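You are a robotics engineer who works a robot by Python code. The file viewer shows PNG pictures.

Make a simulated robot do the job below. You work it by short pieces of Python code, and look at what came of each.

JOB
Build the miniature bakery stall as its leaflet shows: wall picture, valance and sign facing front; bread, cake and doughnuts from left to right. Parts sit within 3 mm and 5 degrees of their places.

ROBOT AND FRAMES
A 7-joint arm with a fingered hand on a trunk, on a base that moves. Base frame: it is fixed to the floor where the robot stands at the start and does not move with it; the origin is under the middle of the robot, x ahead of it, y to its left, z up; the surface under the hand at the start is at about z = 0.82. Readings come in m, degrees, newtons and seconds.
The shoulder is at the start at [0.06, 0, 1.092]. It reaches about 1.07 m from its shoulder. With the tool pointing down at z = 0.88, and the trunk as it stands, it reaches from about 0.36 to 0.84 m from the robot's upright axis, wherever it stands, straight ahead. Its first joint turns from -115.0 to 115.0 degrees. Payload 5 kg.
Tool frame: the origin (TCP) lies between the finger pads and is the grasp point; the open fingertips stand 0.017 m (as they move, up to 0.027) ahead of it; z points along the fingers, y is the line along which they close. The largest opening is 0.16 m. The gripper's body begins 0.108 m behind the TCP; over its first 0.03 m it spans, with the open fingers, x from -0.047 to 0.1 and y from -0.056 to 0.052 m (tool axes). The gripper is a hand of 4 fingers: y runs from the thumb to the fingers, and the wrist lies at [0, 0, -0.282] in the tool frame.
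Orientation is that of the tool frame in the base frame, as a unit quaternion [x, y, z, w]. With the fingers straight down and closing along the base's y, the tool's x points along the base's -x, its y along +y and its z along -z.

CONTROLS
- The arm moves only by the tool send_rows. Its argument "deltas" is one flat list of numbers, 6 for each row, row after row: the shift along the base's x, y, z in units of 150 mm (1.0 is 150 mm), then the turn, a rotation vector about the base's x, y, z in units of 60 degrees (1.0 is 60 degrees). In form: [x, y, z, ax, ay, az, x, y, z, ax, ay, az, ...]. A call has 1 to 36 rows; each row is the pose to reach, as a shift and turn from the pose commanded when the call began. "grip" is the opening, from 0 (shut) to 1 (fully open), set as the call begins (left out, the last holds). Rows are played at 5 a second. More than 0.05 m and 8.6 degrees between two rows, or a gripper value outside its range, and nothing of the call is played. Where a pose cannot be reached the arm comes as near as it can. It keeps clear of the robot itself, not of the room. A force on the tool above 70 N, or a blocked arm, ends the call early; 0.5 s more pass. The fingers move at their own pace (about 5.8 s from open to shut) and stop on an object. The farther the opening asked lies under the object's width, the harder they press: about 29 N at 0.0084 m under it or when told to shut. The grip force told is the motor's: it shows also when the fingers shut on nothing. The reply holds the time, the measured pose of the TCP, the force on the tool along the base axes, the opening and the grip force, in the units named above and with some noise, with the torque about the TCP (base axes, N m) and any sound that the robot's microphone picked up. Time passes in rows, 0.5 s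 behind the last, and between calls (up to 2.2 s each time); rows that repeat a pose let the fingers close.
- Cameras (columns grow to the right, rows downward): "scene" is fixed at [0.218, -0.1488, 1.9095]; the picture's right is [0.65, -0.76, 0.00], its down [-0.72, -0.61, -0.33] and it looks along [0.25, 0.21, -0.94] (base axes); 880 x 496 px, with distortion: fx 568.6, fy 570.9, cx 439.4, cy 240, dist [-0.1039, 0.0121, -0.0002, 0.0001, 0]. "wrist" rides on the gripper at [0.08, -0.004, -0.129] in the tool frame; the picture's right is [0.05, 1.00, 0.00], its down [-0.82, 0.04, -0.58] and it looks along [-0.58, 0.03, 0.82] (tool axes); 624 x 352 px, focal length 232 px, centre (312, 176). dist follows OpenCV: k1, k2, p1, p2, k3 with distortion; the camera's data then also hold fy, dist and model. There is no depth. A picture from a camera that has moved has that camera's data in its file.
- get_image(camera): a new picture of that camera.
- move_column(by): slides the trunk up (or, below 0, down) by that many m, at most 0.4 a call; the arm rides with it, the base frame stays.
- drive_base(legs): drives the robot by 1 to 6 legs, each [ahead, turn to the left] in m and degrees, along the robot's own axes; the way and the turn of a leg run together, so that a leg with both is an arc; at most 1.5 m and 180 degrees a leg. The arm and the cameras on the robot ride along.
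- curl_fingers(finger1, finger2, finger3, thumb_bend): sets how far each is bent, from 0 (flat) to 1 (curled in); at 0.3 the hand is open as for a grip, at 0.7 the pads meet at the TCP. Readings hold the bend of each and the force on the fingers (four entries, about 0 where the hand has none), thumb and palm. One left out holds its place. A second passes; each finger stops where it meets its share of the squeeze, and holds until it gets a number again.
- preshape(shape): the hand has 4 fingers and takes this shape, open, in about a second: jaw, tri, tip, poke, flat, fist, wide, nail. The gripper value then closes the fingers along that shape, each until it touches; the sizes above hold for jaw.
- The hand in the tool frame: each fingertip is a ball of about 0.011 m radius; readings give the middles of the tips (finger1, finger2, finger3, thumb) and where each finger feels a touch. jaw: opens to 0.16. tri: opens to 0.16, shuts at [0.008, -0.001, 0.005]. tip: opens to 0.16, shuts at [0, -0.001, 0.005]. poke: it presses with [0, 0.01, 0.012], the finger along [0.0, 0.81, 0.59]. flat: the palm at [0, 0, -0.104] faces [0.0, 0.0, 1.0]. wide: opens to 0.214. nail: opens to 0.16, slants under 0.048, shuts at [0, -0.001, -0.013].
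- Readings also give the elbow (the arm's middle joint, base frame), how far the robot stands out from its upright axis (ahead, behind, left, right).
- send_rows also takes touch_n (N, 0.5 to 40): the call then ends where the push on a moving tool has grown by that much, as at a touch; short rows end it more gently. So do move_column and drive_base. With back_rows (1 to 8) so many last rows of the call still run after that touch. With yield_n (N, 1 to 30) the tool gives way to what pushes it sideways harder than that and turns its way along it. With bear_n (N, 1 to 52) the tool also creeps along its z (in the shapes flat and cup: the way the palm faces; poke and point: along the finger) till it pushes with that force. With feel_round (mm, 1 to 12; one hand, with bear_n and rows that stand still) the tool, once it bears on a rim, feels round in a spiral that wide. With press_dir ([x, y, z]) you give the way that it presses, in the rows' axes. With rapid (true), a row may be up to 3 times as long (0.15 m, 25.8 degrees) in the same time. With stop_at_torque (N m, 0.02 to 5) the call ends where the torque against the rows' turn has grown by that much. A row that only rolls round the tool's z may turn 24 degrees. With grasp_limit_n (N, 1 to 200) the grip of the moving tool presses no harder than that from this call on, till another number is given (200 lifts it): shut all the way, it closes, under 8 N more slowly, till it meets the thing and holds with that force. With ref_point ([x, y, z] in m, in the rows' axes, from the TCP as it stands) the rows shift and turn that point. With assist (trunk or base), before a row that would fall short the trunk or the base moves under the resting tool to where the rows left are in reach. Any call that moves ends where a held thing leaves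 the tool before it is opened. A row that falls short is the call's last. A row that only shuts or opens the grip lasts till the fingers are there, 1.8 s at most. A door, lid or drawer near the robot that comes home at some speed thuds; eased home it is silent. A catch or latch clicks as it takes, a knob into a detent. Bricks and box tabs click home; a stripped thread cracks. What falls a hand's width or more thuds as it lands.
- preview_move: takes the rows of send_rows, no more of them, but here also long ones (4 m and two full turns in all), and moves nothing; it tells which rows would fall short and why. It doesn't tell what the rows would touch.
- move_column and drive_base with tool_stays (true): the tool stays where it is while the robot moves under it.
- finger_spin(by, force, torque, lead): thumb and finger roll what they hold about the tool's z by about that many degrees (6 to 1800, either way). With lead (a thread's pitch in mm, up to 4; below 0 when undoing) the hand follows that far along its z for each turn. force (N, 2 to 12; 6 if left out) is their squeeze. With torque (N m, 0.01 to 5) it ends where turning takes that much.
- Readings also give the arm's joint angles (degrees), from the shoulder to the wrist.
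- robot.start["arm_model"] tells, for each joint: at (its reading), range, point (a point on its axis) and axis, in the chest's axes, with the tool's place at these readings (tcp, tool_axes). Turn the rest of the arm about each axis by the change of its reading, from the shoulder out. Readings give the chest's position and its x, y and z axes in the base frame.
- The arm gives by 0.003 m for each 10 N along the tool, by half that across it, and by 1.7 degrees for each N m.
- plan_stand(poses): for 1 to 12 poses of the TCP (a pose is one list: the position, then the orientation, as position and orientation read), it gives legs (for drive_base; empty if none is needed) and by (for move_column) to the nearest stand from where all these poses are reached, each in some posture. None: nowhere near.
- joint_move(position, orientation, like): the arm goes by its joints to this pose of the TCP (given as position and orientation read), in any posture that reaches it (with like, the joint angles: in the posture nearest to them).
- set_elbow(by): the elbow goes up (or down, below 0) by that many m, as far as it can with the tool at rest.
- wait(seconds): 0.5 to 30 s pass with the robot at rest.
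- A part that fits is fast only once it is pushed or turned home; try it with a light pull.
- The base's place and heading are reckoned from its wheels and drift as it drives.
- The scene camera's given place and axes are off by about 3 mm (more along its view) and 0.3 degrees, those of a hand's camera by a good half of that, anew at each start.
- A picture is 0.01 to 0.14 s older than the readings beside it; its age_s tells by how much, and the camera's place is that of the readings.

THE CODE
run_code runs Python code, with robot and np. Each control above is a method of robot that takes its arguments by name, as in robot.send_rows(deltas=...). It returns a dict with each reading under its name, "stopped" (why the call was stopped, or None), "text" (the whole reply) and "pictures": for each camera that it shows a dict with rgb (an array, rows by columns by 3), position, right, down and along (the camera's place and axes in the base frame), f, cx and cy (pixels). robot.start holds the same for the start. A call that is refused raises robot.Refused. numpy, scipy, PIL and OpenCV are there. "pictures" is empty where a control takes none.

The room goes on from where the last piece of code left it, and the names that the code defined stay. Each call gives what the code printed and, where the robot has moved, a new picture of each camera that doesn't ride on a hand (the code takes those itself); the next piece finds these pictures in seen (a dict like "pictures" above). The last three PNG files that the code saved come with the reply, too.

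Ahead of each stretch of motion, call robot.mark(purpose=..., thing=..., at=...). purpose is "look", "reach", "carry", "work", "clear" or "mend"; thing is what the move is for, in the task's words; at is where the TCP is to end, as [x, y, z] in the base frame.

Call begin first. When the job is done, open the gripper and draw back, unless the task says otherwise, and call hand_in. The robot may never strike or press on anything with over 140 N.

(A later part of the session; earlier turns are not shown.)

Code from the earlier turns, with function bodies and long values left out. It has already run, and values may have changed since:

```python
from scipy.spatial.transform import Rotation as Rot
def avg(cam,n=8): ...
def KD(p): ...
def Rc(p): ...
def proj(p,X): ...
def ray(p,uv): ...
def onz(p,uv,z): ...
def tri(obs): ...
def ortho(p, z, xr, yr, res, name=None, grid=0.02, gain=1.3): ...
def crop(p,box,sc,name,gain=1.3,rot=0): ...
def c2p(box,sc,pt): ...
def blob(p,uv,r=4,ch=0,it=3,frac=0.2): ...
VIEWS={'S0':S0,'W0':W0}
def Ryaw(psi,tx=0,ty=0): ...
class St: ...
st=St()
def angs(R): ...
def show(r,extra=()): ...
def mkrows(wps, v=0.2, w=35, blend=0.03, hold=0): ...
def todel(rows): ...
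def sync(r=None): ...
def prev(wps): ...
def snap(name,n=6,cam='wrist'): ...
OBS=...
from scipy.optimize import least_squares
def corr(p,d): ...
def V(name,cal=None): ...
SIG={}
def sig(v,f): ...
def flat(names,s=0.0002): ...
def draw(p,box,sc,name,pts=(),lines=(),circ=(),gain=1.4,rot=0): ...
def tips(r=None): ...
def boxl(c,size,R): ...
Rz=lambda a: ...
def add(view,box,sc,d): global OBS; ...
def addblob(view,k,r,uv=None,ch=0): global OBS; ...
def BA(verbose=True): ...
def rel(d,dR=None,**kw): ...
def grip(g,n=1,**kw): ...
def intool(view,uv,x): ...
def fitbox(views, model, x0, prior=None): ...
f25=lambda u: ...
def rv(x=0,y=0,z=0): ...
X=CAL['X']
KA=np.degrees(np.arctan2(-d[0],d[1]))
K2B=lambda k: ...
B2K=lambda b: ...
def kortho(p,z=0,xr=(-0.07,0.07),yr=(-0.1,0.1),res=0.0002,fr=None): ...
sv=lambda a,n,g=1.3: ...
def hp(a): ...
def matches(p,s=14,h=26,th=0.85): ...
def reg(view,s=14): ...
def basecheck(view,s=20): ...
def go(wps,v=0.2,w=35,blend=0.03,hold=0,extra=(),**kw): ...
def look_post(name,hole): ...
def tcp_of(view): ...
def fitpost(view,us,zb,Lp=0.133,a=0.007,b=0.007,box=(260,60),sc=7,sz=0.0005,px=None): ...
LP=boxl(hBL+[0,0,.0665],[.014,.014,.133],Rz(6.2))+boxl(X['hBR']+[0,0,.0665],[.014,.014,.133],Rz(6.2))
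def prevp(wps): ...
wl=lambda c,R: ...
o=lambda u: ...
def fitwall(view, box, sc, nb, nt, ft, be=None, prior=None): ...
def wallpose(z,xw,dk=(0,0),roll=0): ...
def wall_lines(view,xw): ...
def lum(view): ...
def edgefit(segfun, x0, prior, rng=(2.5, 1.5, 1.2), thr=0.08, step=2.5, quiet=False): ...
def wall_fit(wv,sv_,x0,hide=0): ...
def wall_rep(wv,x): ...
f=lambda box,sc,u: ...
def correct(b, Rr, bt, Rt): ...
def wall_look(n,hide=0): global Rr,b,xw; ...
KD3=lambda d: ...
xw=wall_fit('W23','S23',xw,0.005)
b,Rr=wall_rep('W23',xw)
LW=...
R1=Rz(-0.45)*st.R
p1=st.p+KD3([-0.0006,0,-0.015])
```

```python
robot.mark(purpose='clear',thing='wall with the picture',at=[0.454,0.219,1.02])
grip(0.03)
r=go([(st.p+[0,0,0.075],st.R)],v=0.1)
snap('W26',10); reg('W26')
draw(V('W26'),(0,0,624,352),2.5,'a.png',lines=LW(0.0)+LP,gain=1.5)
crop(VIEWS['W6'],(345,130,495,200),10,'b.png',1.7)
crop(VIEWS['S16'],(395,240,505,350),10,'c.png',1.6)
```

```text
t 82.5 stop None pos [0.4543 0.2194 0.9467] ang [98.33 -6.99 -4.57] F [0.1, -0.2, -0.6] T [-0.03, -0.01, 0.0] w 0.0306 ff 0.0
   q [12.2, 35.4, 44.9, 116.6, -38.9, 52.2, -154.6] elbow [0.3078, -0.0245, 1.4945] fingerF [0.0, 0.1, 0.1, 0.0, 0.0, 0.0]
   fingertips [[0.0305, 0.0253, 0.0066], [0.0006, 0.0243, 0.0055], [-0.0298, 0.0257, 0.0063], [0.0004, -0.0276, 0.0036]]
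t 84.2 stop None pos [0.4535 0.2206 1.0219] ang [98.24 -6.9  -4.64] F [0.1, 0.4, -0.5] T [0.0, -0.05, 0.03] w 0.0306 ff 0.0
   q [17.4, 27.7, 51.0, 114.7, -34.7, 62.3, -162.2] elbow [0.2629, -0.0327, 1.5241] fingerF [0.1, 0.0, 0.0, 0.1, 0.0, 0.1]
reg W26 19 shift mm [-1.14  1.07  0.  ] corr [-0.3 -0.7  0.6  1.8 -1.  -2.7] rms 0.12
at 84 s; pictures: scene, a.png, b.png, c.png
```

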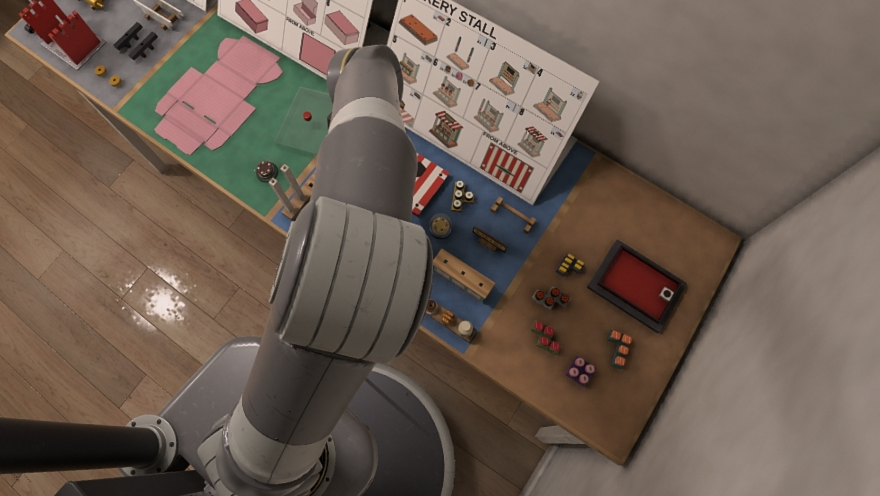

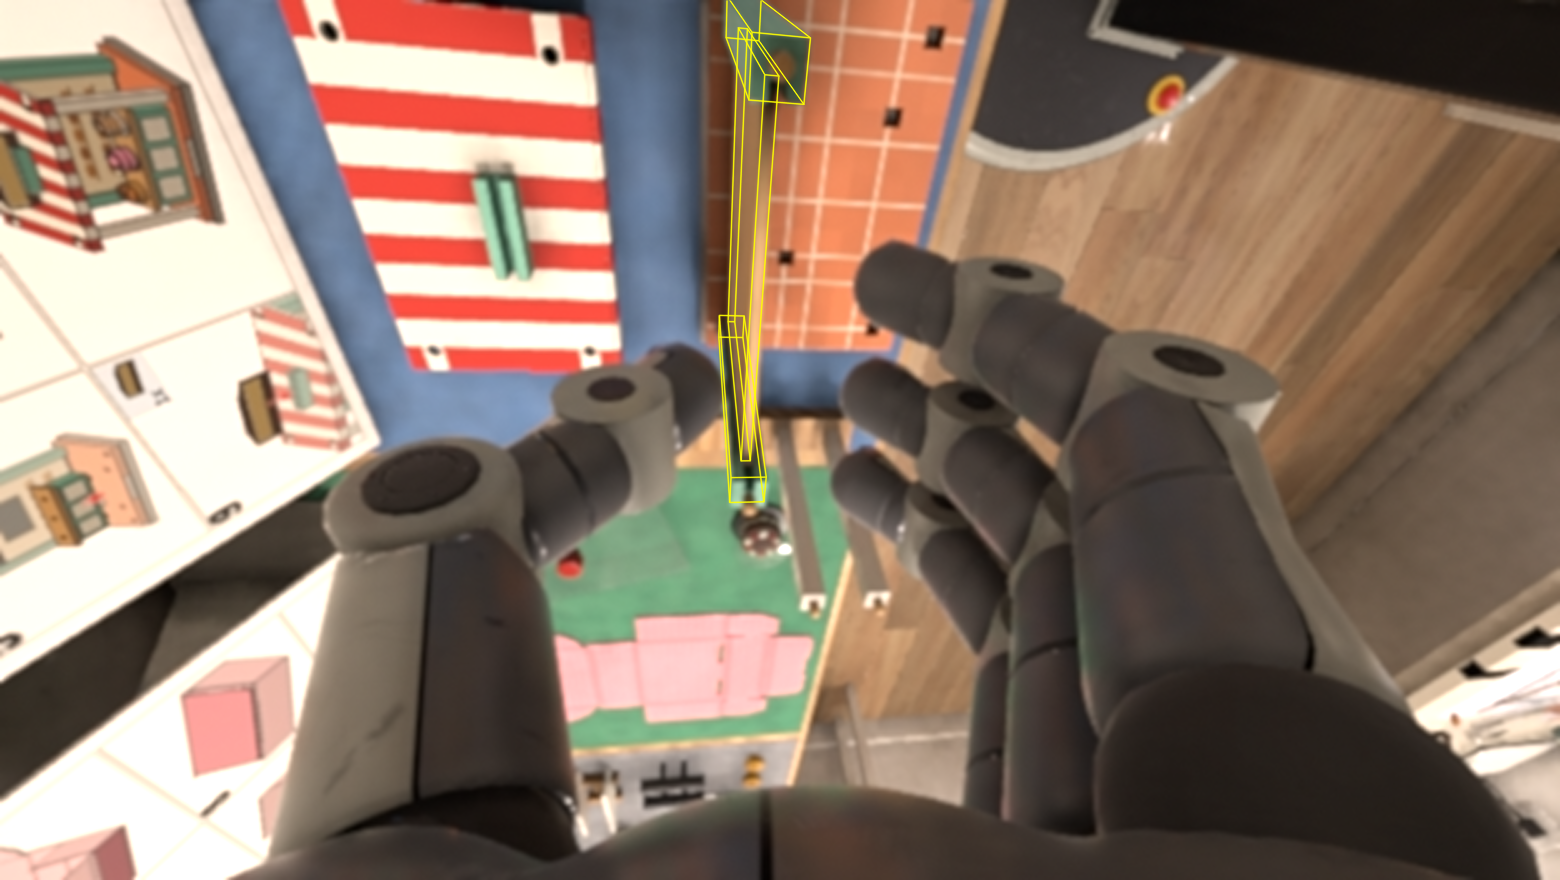

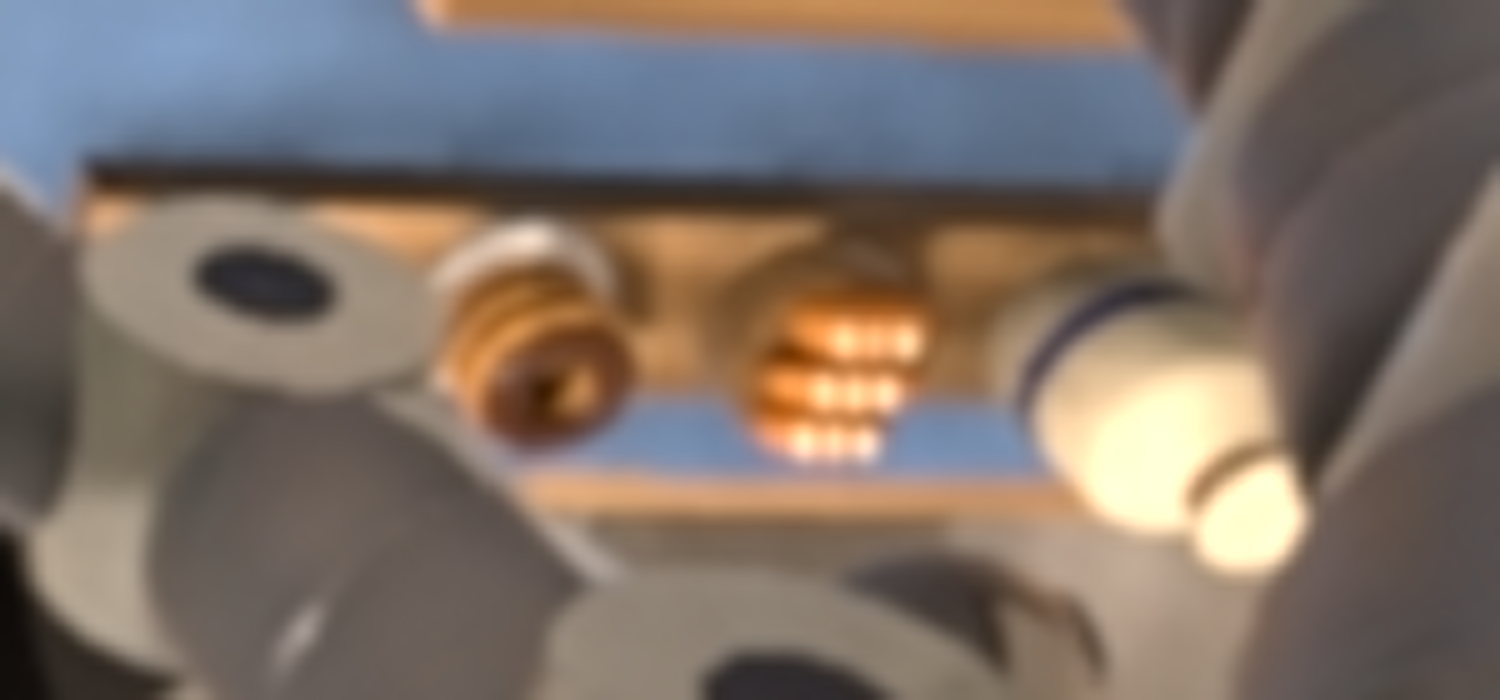

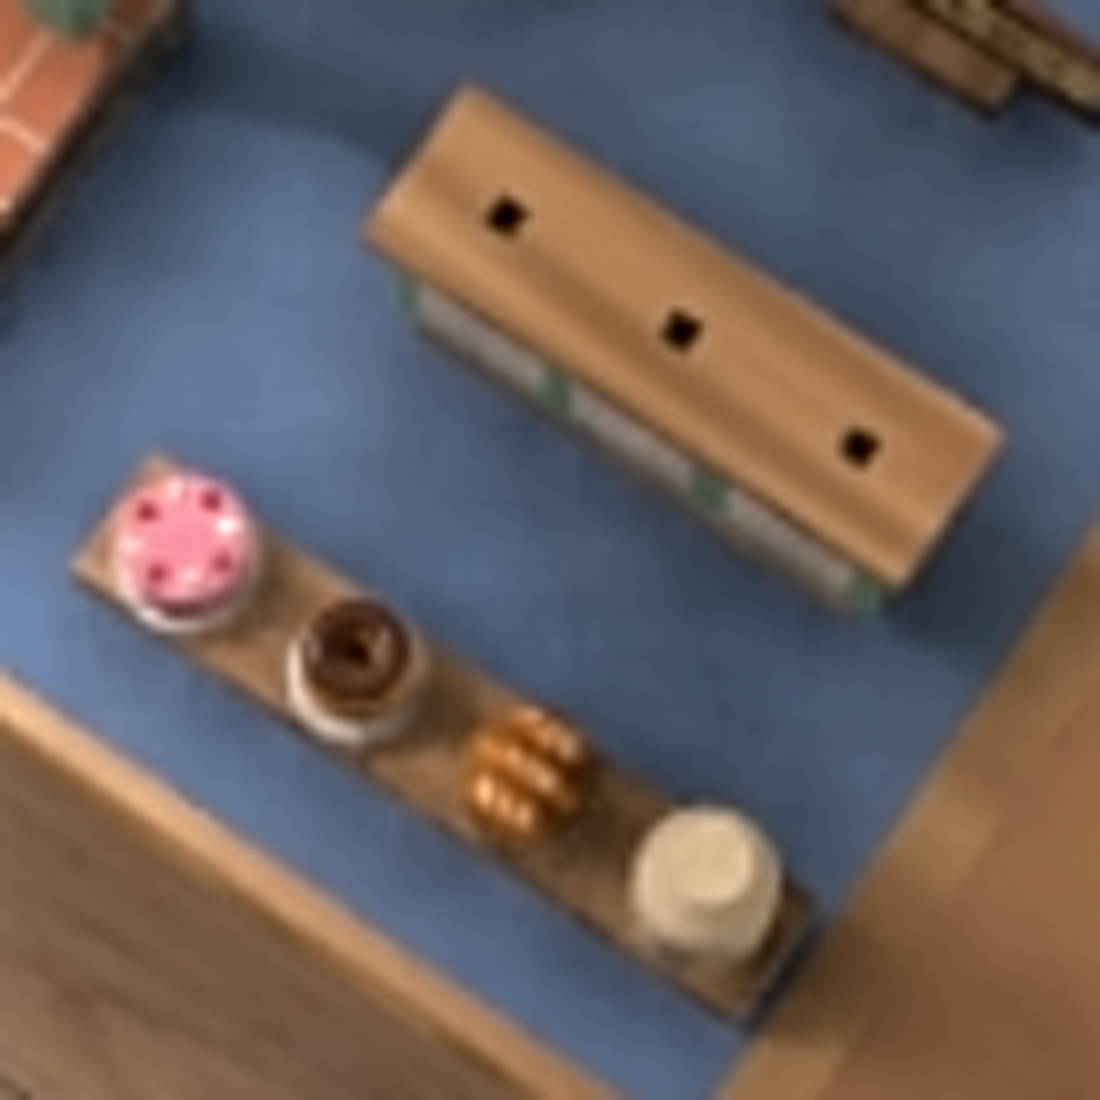

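```python
crop(VIEWS['W0'],(0,0,160,90),10,'a.png',1.7)
crop(VIEWS['W21'],(0,0,180,230),6,'b.png',1.1,rot=3)
crop(VIEWS['W26'],(0,0,200,230),6,'c.png',1.1,rot=3)
```

```text
at 84 s; pictures: a.png, b.png, c.png
```

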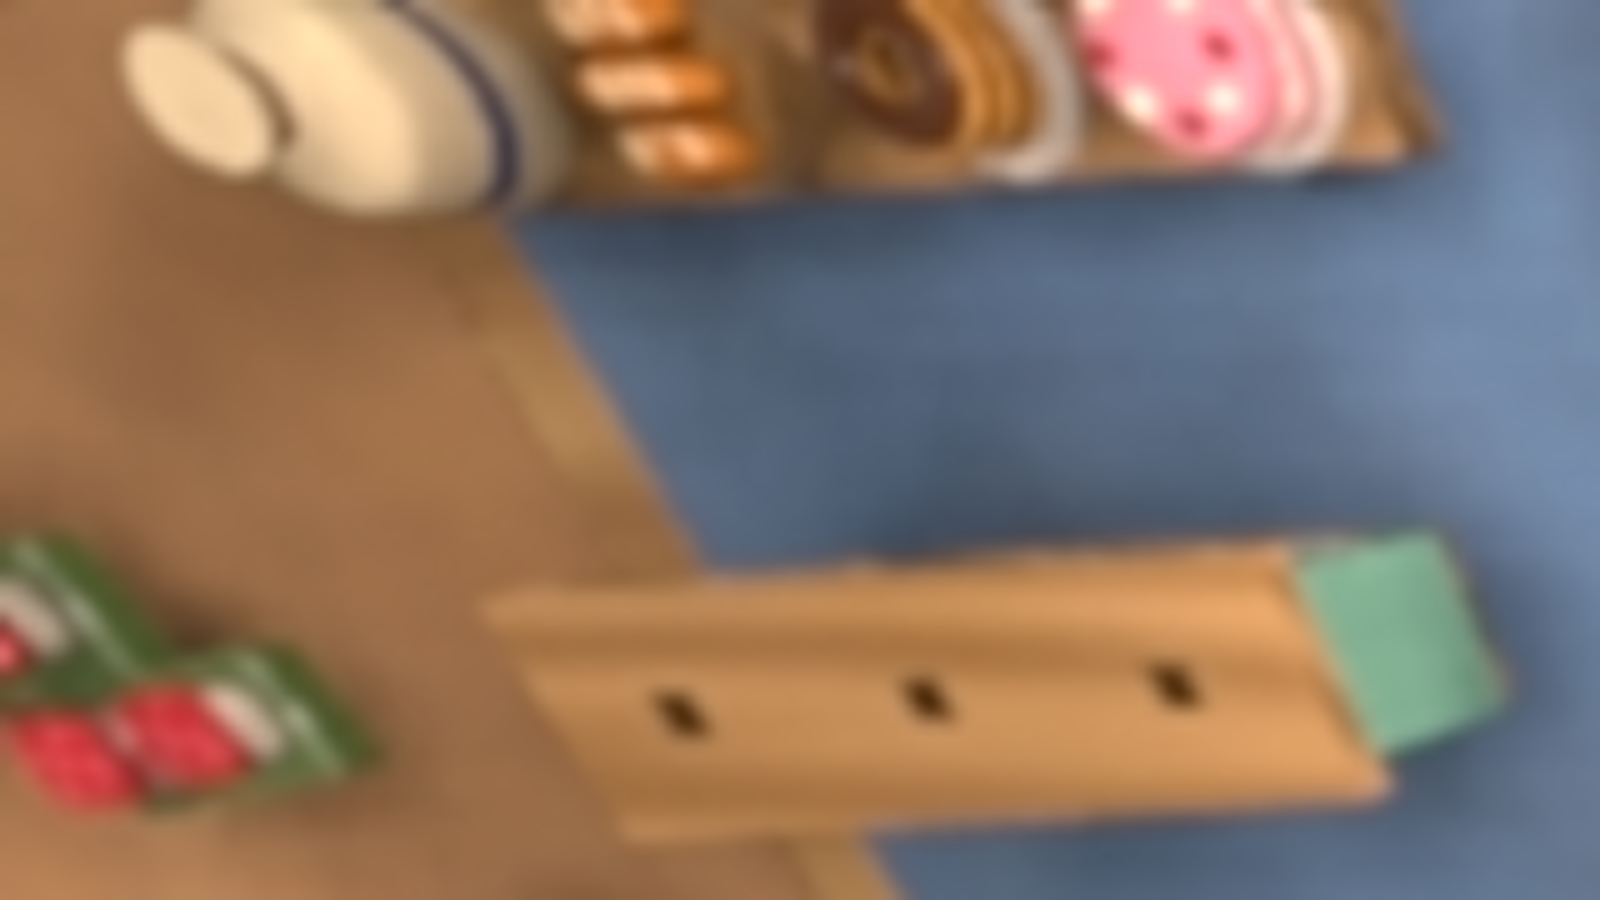

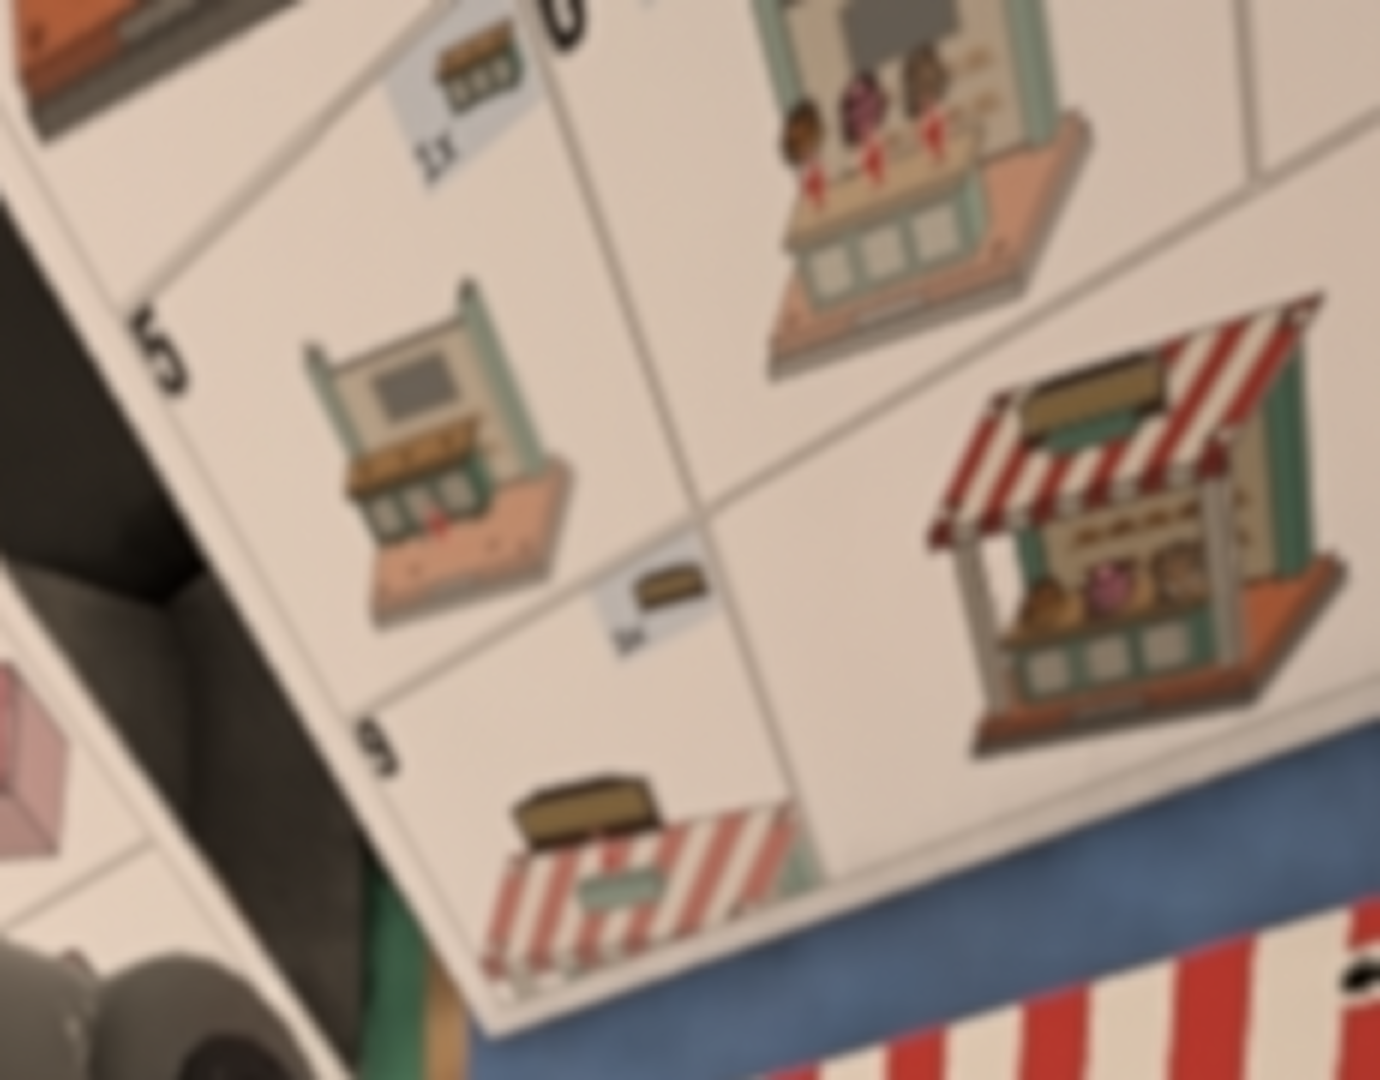

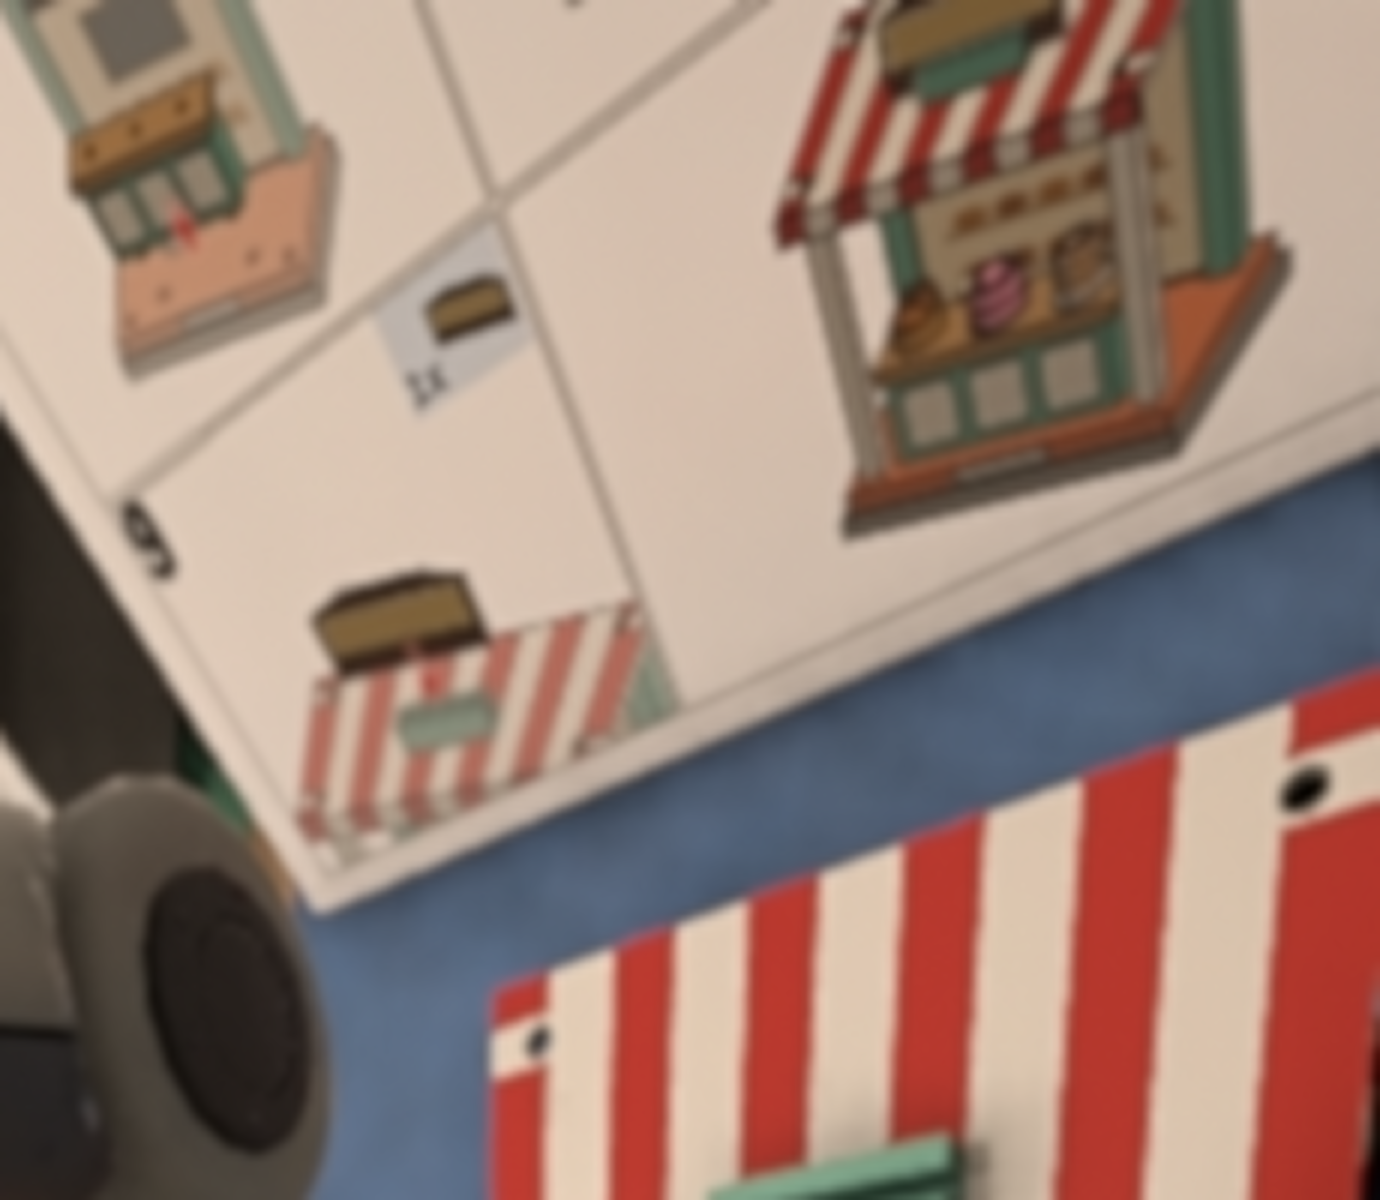

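```python
bs,b0,b6=(395,240),(0,0),(345,130)
add('S16',bs,10,{'sack':(714,866),'dn':(357,651),'bread':(528,766),'cake':(184,536),'ccFL':(362,232),'ccBL':(473,84),'ccBR':(1004,432),'ccFR':(897,588),'trBL':(158,452)})
add('W0',b0,10,{'sack':(198,99),'dn':(878,57),'bread':(632,86),'cake':(1160,48),'ccFL':(1283,549),'ccBL':(1397,798),'ccBR':(628,844),'ccFR':(474,598),'trBL':(1412,162)})
add('W6',b6,10,{'sack':(1250,517),'dn':(558,392),'bread':(855,394),'ccFL':(432,22),'trBL':(82,188)})
for k,u,w_ in [('cL',(506,215),(1174,686)),('cM',(681,330),(927,699)),('cR',(859,446),(681,716))]:
    addblob('S16',k,4,c2p(bs,10,u)); addblob('W0',k,4,c2p(b0,10,w_))
addblob('W6','cL',6,f25((1036,291))); addblob('W5','cL',7,f25((62,268))); addblob('W13','cL',6,f25((157,239))); addblob('W13','cM',6,f25((49,235)))
for k in ['cake','ccFL','ccBL','ccBR','ccFR','trBL']: SIG[k]=0.6
for v in ['W13','W21','W26']:
    m=matches(V(v))
    for k0,k1 in m:
        nm='t%d_%d'%(round(k0[0]*1e3),round(k0[1]*1e3)); OBS.append((v,nm,proj(V(v),K2B(k1))[0]))
        if not any(o[0]=='S0' and o[1]==nm for o in OBS): OBS.append(('S0',nm,proj(V('S0'),K2B(k0))[0]))
OBS=[o for o in OBS if not (o[1][0]=='t' and o[1][1] in '-0123456789')]
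P={}
for k in ['sack','dn','bread','cake','ccFL','ccBL','ccBR','ccFR','trBL','cL','cM','cR']:
    P[k],e=tri([(V(v),u) for v,f_,u in OBS if f_==k]); print(k,P[k],'kit',np.round(B2K(P[k])*1e3,1),np.round(np.linalg.norm(e,axis=1),1))
```

```text
S16 cL [445.09 261.22] off [-0.06  0.17]
W0 cL [116.9   67.93] off [-0.05 -0.22]
S16 cM [462.61 272.65] off [-0.04  0.1 ]
W0 cM [92.13 69.23] off [-0.12 -0.22]
S16 cR [480.44 284.25] off [-0.01  0.1 ]
W0 cR [67.7  71.08] off [ 0.05 -0.07]
W6 cL [413.79 116.2 ] off [-0.31  0.1 ]
W5 cL [ 24.29 106.75] off [-0.21 -0.15]
W13 cL [62.62 94.92] off [ 0.12 -0.38]
W13 cM [19.46 93.24] off [ 0.16 -0.46]
sack [ 0.4045 -0.0593  0.8789] kit [ -37.9 -276.    34.4] [0.4 0.4 1.2]
dn [0.3964 0.0205 0.856 ] kit [ -37.3 -195.8   11.5] [0.3 0.7 0.3]
bread [ 0.4011 -0.0186  0.8554] kit [ -36.8 -235.2   10.9] [0.  0.1 0.1]
cake [0.3927 0.0608 0.8541] kit [ -36.6 -155.3    9.6] [0.1 0.1]
ccFL [0.4547 0.0688 0.881 ] kit [  25.8 -154.1   36.5] [0.4 1.5 1.8]
ccBL [0.4921 0.0724 0.8776] kit [  63.5 -154.6   33.1] [0.2 0.3]
ccBR [ 0.5029 -0.0499  0.8853] kit [  61.  -277.3   40.8] [0.2 0.3]
ccFR [ 0.4667 -0.0533  0.885 ] kit [  24.6 -276.8   40.4] [0.3 0.4]
trBL [0.4056 0.0807 0.833 ] kit [ -21.6 -137.   -11.5] [0.3 0.4 0.8]
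cL [0.4743 0.049  0.8846] kit [  43.2 -175.9   40.1] [0.  0.2 0.  0.3 0.7]
cM [0.4785 0.0092 0.8845] kit [  43.  -215.9   40. ] [0.1 0.4 0.6]
cR [ 0.4828 -0.0308  0.8849] kit [  43.  -256.2   40.4] [0.  0.1]
at 84 s; pictures: none, as the robot has not moved
```

```python
def Rt_(psi,ty=0,tx=-3): return Ryaw(psi)*rv(0,ty,0)*rv(tx,0,0)
PIN=np.array([0,-0.001,0.0048])
sk=K2B([-0.0372,-0.2758,0]); Rs=Rt_(KA+40,-19); Rs2=Rt_(KA+8,-19)
gs=np.r_[sk[:2],0.856]-Rs.apply(PIN); ps=X['hS']+[0,0,0.022]-Rs2.apply(PIN)
wps=[([0.43,0.05,1.02],Rt_(KA+60,-12)),(gs+[0,0,0.11],Rs),(gs+[0,0,0.055],Rs)]
print(robot.preview_move(deltas=todel([(np.array(a),b_) for a,b_ in wps+[(gs,Rs),(gs+[0,0,.08],Rs),(ps+[-.03,0,.06],Rs2),(ps,Rs2)]]))['text'])
```

```text
would fall short: row 6, 7 (row 6: joint 4 at its end (1 is at the shoulder); short by 0.267 m and 28.0 degrees; another posture of the arm reaches the last pose; with assist the robot looks for a place from which the rows are in reach)
fingertips at the last pose, as now bent (base frame): [[0.389, 0.269, 0.856], [0.416, 0.277, 0.867], [0.444, 0.284, 0.876], [0.429, 0.224, 0.866]]
at 84 s; pictures: scene
```

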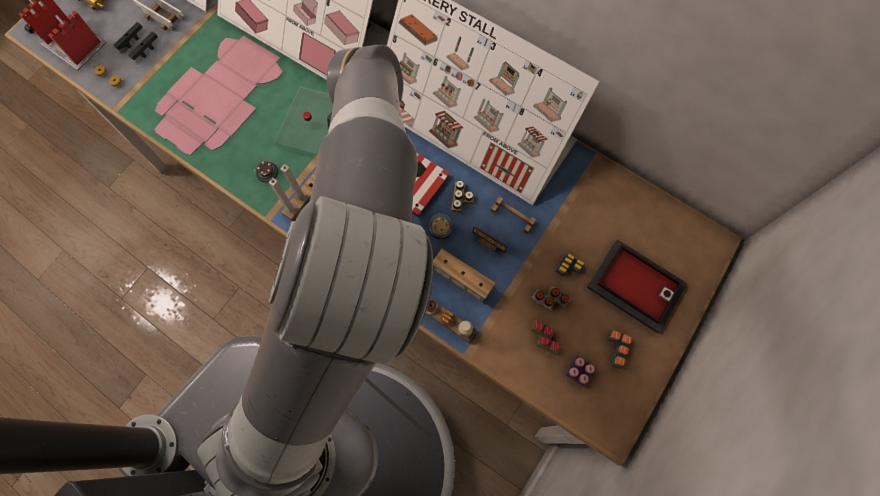

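```python
AM=robot.start['arm_model']; AP=np.array(AM['point']); AX=np.array(AM['axis']); AT=np.array(AM['at']); AR=np.array(AM['range'])
def fk(q):
    R=Rot.identity(); t=np.zeros(3); pts=[]
    for i in range(7):
        pts.append(t+R.apply(AP[i])); Ri=Rot.from_rotvec(AX[i]*np.radians(q[i]-AT[i])); t=t+R.apply(AP[i]-Ri.apply(AP[i])); R=R*Ri
    c=np.array(st.last['chest position'])
    return c+t+R.apply(AM['tcp']),R*Rot.from_matrix(np.array(AM['tool_axes']).T),np.array(pts)+c
def ik(p_,R_,q3,q0=None):
    q0=np.array(q0 if q0 is not None else st.last['joint angles'],float)
    def res(q):
        a,Rq,_=fk(q); return np.r_[(a-p_)*1e3,np.degrees((Rq*R_.inv()).as_rotvec())*3,q[2]-q3]
    s=least_squares(res,q0); return np.round(s.x),round(s.cost,2),fk(s.x)[2][3]
for q4 in (130,140,147):
    _,_,pts=fk([0,20,0,q4,0,60,0]); print(q4,np.linalg.norm(pts[5]-pts[1]))
print(fk(st.last['joint angles'])[0],st.last['position'],st.last['chest position'])
for q3 in (0,20,40,55): print('pick',ik(gs,Rs,q3)); 
for q3 in (0,20,40,55): print('place',ik(ps,Rs2,q3,[0,30,30,120,-30,50,-90]))
sd=lambda p_,R_:np.linalg.norm(p_+R_.apply([0,0,-.282])-np.array(st.last['chest position'])-[.06,0,0])
print(sd(gs,Rs),sd(ps,Rs2))
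```

```text
130 0.4013153778401698
140 0.3411010635344907
147 0.2973809256954233
[0.4537 0.2199 1.0213] [0.4535, 0.2206, 1.0219] [0.0001, 0.0008, 1.192]
pick (array([ 25.,  29.,   0., 142., -99., -23., -50.]), np.float64(0.0), array([ 0.2632, -0.0949,  1.5097]))
pick (array([  45.,   31.,   20.,  142., -120.,  -12.,  -38.]), np.float64(0.0), array([ 0.2348, -0.1526,  1.504 ]))
pick (array([  64.,   37.,   40.,  142., -211.,   -8.,   48.]), np.float64(0.0), array([ 0.1974, -0.221 ,  1.4807]))
pick (array([  78.,   48.,   55.,  142.,  111.,  -22., -272.]), np.float64(0.0), array([ 0.1553, -0.2884,  1.4343]))
place (array([ -38.,   29.,    0.,  138.,   42.,   -8., -105.]), np.float64(0.0), array([0.2357, 0.1366, 1.5113]))
place (array([ -19.,   31.,   20.,  138.,   70.,  -17., -133.]), np.float64(0.0), array([0.2729, 0.0872, 1.5059]))
place (array([  -0.,   37.,   40.,  138., -116.,   30.,   23.]), np.float64(0.0), array([0.3157, 0.0262, 1.4841]))
place (array([  13.,   47.,   55.,  138., -119.,   45.,   12.]), np.float64(0.0), array([ 0.3561, -0.0369,  1.4416]))
0.3277579460045065 0.3531238450858762
at 84 s; pictures: none, as the robot has not moved
```

```python
keep=st.last
for h in (1.04,1.0):
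    st.last=dict(keep); st.last['chest position']=[0,0.0008,h]; print('h',h)
    mid=np.array([0.40,0.05,0.94])
    for nm,p_,R_ in [('pre',gs+[0,0,.08],Rs),('pick',gs,Rs),('mid',mid,Rt_(KA+28,-19)),('mid2',np.array([0.40,0.15,0.92]),Rt_(KA+18,-19)),('place',ps,Rs2),('out',ps+[-.03,0,.13],Rs2),('cake',np.array([.393,.06,.86]),Ryaw(60)),('front post',np.array([.378,.143,1.0]),Ryaw(6)),('sign',np.array([.41,.22,1.06]),Ryaw(-84))]:
        print(nm,round(sd(p_,R_),3),[ik(p_,R_,q3,[0,10,q3,130,-30,50,-90])[0] for q3 in (0,25)])
st.last=keep
```

```text
h 1.04
pre 0.362 [array([  25.,   -7.,    0.,  137.,   10.,   58., -194.]), array([  52.,   -7.,   25.,  137.,   13.,   60., -198.])]
pick 0.333 [array([  25.,    3.,   -0.,  141.,   22.,   43., -200.]), array([  50.,    4.,   25.,  141.,   20.,   42., -197.])]
mid 0.32 [array([   3.,  -14.,   -0.,  143.,   10.,   46., -155.]), array([  31.,  -16.,   25.,  144.,   19.,   50., -166.])]
mid2 0.316 [array([ -21.,  -11.,   -0.,  144.,    1.,   33., -110.]), array([   7.,  -12.,   25.,  144.,   11.,   34., -121.])]
place 0.362 [array([-38.,   5.,   0., 137., -20.,  23., -61.]), array([-14.,   6.,  25., 137., -27.,  24., -54.])]
out 0.397 [array([-41., -11.,  -0., 131., -21.,  49., -71.]), array([-13., -12.,  25., 131., -12.,  49., -80.])]
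cake 0.353 [array([ -10.,    3.,    0.,  138.,  -12.,   45., -152.]), array([  14.,    4.,   25.,  138.,  -14.,   45., -149.])]
front post 0.424 [array([-24.,  -9.,   0., 126., -21.,  74., -92.]), array([  3., -10.,  25., 126., -16.,  74., -97.])]
sign 0.512 [array([-32.,  -2.,  -0., 110., -25.,  85.,   1.]), array([ -6.,  -2.,  25., 110., -24.,  85.,   1.])]
h 1.0
pre 0.382 [array([  25.,  -10.,    0.,  133.,    5.,   66., -193.]), array([  53.,  -11.,   25.,  133.,   10.,   68., -199.])]
pick 0.345 [array([  25.,   -2.,    0.,  139.,   15.,   50., -196.]), array([  51.,   -2.,   25.,  139.,   16.,   51., -197.])]
mid 0.342 [array([   3.,  -18.,   -0.,  140.,    5.,   54., -154.]), array([  33.,  -20.,   25.,  140.,   15.,   59., -167.])]
mid2 0.336 [array([ -21.,  -15.,   -0.,  141.,   -4.,   41., -110.]), array([   8.,  -17.,   25.,  141.,    9.,   44., -123.])]
place 0.375 [array([-38.,   0.,   0., 134., -18.,  31., -66.]), array([-13.,   1.,  25., 134., -19.,  31., -66.])]
out 0.421 [array([-41., -13.,  -0., 127., -23.,  57., -75.]), array([-12., -15.,  25., 127., -13.,  56., -84.])]
cake 0.367 [array([ -10.,   -2.,   -0.,  136.,  -14.,   53., -154.]), array([  15.,   -2.,   25.,  136.,  -13.,   53., -155.])]
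front post 0.448 [array([-24., -11.,  -0., 122., -23.,  81., -95.]), array([   4.,  -12.,   25.,  122.,  -18.,   82., -101.])]
sign 0.536 [array([-32.,  -3.,   0., 105., -28.,  93.,  -2.]), array([ -6.,  -3.,  25., 105., -26.,  93.,  -3.])]
at 84 s; pictures: none, as the robot has not moved
```

```python
def ik2(p_,R_,q3,bx,by,hd,h):
    global st
    k=st.last; st.last=dict(k); st.last['chest position']=[0,0,h]
    pp=Rz(-hd).apply(np.array(p_)-[bx,by,0]); RR=Rz(-hd)*R_
    out=ik(pp,RR,q3,[0,10,q3,120,-20,50,-90])[0]; st.last=k; return out
for bx,by,hd,h in [(-0.12,0.016,-15,1.06),(-0.12,0.026,-25,1.06)]:
    print(bx,hd,h)
    for nm,p_,R_ in [('pre',gs+[0,0,.08],Rs),('pick',gs,Rs),('mid',mid,Rt_(KA+28,-19)),('place',ps,Rs2),('out',ps+[-.03,0,.13],Rs2),('cake',np.array([.393,.06,.86]),Ryaw(60)),('bread',np.array([.40,-.02,.86]),Ryaw(50)),('front post',np.array([.378,.143,1.0]),Ryaw(6)),('sign',np.array([.41,.22,1.06]),Ryaw(-84))]:
        print('  ',nm,[ik2(p_,R_,q3,bx,by,hd,h) for q3 in (0,30)])
crop(VIEWS['W9'],(0,150,624,352),2.5,'a.png',1.8); crop(VIEWS['W21'],(330,0,624,352),3,'b.png',1.6)
print(onz(V('W9'),[f25(u) for u in [(712,645),(935,685),(160,645),(715,520),(900,500)]],0))
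```

```text
-0.12 -15 1.06
   pre [array([   3.,   11.,   -0.,  120.,   11.,   54., -187.]), array([  31.,   12.,   30.,  120.,    4.,   52., -179.])]
   pick [array([   3.,   19.,   -0.,  123.,   21.,   42., -192.]), array([  30.,   21.,   30.,  123.,    5.,   38., -176.])]
   mid [array([ -13.,    6.,   -0.,  127.,   12.,   42., -155.]), array([  16.,    6.,   30.,  127.,    7.,   41., -150.])]
   place [array([-43.,  20.,   0., 120., -11.,  25., -79.]), array([-17.,  22.,  30., 120., -39.,  28., -56.])]
   out [array([-45.,   5.,  -0., 117., -15.,  45., -84.]), array([-17.,   5.,  30., 117., -20.,  46., -80.])]
   cake [array([ -22.,   20.,    0.,  119.,  -13.,   48., -155.]), array([   4.,   23.,   30.,  119.,  -29.,   50., -141.])]
   bread [array([ -12.,   20.,    0.,  118.,  -13.,   49., -155.]), array([  13.,   23.,   30.,  118.,  -30.,   50., -141.])]
   front post [array([-33.,   9.,  -0., 110., -20.,  72., -98.]), array([ -6.,  10.,  30., 110., -26.,  72., -93.])]
   sign [array([-40.,  14.,  -0.,  93., -25.,  86.,  -6.]), array([-15.,  16.,  30.,  93., -33.,  86.,   1.])]
-0.12 -25 1.06
   pre [array([  -7.,   11.,    0.,  119.,   11.,   55., -187.]), array([  20.,   13.,   30.,  119.,    3.,   52., -178.])]
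   pick [array([  -7.,   19.,   -0.,  123.,   21.,   43., -191.]), array([  20.,   22.,   30.,  123.,    4.,   38., -175.])]
   mid [array([ -23.,    6.,   -0.,  126.,   12.,   42., -155.]), array([   6.,    7.,   30.,  126.,    7.,   41., -149.])]
   place [array([-53.,  20.,   0., 119., -10.,  25., -79.]), array([-27.,  23.,  30., 119., -39.,  28., -57.])]
   out [array([-55.,   5.,   0., 117., -15.,  45., -84.]), array([-26.,   6.,  30., 117., -21.,  46., -80.])]
   cake [array([ -32.,   20.,    0.,  118.,  -13.,   49., -155.]), array([  -6.,   23.,   30.,  118.,  -30.,   50., -141.])]
   bread [array([ -22.,   21.,    0.,  117.,  -13.,   49., -155.]), array([   3.,   23.,   30.,  117.,  -30.,   51., -141.])]
   front post [array([-43.,   9.,   0., 109., -20.,  72., -98.]), array([-16.,  11.,  30., 109., -26.,  73., -93.])]
   sign [array([-50.,  15.,   0.,  93., -25.,  86.,  -6.]), array([-25.,  17.,  30.,  93., -34.,  86.,   1.])]
[[-1.0248  0.0939  0.    ]
 [-1.2232 -0.6835  0.    ]
 [-1.0879  1.6171  0.    ]
 [-0.4963  0.1226  0.    ]
 [-0.3924 -0.3363  0.    ]]
at 84 s; pictures: a.png, b.png
```

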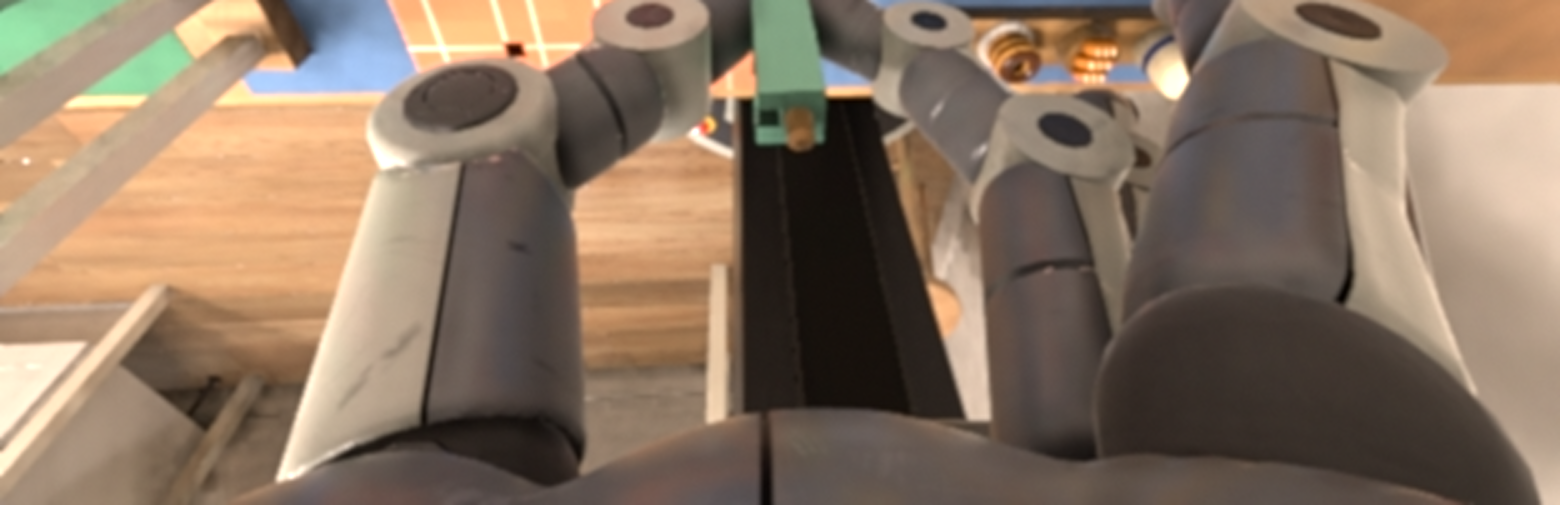

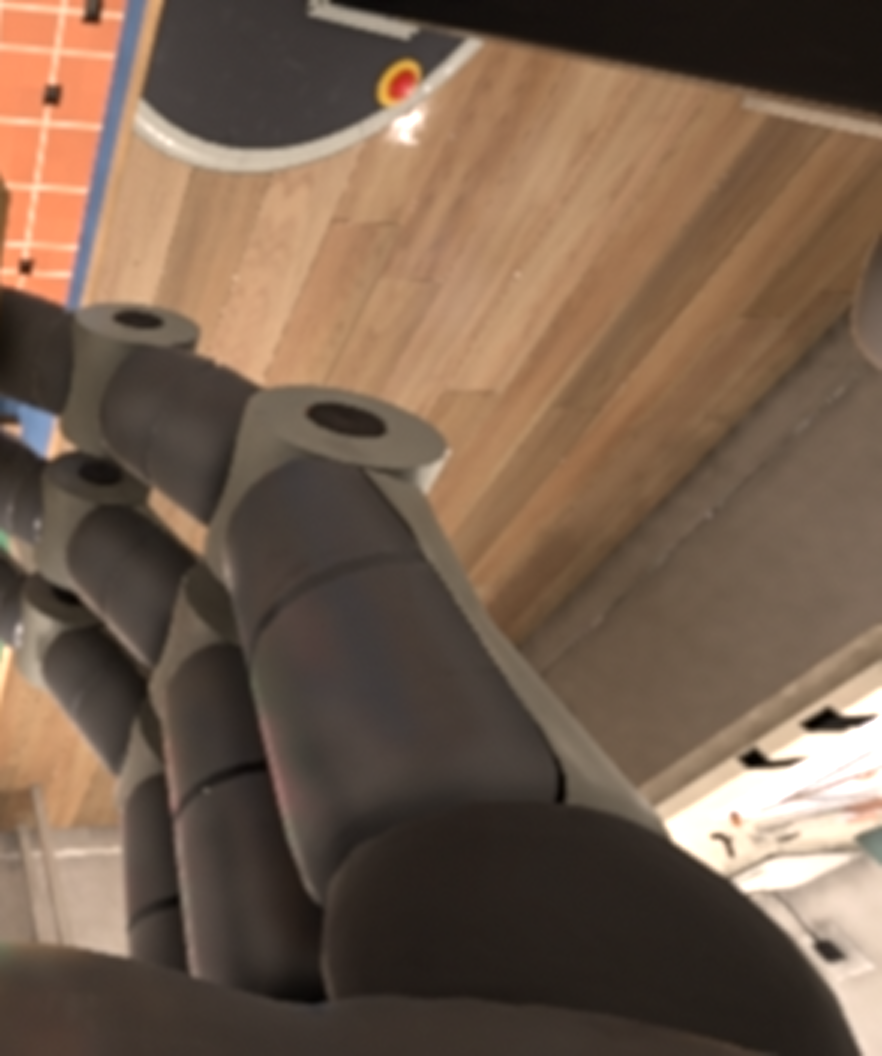

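```python
robot.mark(purpose='reach',thing='flour sack',at=[float(v) for v in gs])
b0_=np.array(st.last['robot x, y, heading']); m0=np.array(st.last['position'])
r=robot.preshape(shape='tip'); show(r)
r=robot.drive_base(legs=[[-0.12,0]]); show(r,['robot x, y, heading','chest position'])
r=robot.move_column(by=-0.13,tool_stays=True); show(r,['robot x, y, heading','chest position'])
sync()
snap('W27',10); snap('S27',10,'scene'); print({k:VIEWS['S27'][k] for k in ('position','right','along')})
basecheck('W27',30); basecheck('S27',30)
draw(V('W27'),(0,0,624,352),2.5,'a.png',lines=LW(0.0)+LP,gain=1.5)
```

```text
t 85.1 stop None pos [0.4534 0.2206 1.0218] ang [98.33 -6.99 -4.57] F [-0.2, 0.0, 0.0] T [0.04, 0.0, 0.01] w 0.1599 ff 0.1
   q [17.3, 27.8, 51.0, 114.7, -34.7, 62.3, -162.2] elbow [0.2629, -0.0327, 1.5241] fingerF [0.0, 0.1, 0.0, 0.0, 0.0, 0.1]
t 86.5 stop None pos [0.3286 0.2208 1.0223] ang [98.33 -6.9  -4.65] F [-0.1, -0.2, 0.0] T [0.04, -0.05, -0.01] w 0.1595 ff 0.0
   q [17.3, 27.7, 51.0, 114.7, -34.7, 62.3, -162.2] elbow [0.1402, -0.032, 1.5234] fingerF [0.1, 0.0, 0.0, 0.0, 0.0, 0.0]
   robot x, y, heading [-0.1223, 0.0011, -0.0]
   chest position [-0.1242, -0.0, 1.1936]
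t 89.0 stop None pos [0.3305 0.2213 1.0219] ang [98.33 -6.9  -4.65] F [0.3, 0.1, 0.3] T [-0.01, 0.0, 0.0] w 0.1595 ff 0.1
   q [29.8, 19.7, 65.5, 106.3, -35.0, 82.7, -172.4] elbow [0.0808, -0.041, 1.4215] fingerF [0.0, 0.0, 0.1, 0.0, 0.1, 0.1]
   robot x, y, heading [-0.1221, 0.0011, -0.0]
   chest position [-0.1231, 0.001, 1.0645]
{'position': array([ 0.218 , -0.1488,  1.9095]), 'right': array([ 0.6488, -0.761 ,  0.    ]), 'along': array([ 0.2522,  0.215 , -0.9435])}
base W27 18 shift mm [-0.55  1.36] deg 0.03
base S27 15 shift mm [-0.01 -0.02] deg 0.02
at 89 s; pictures: scene, a.png
```

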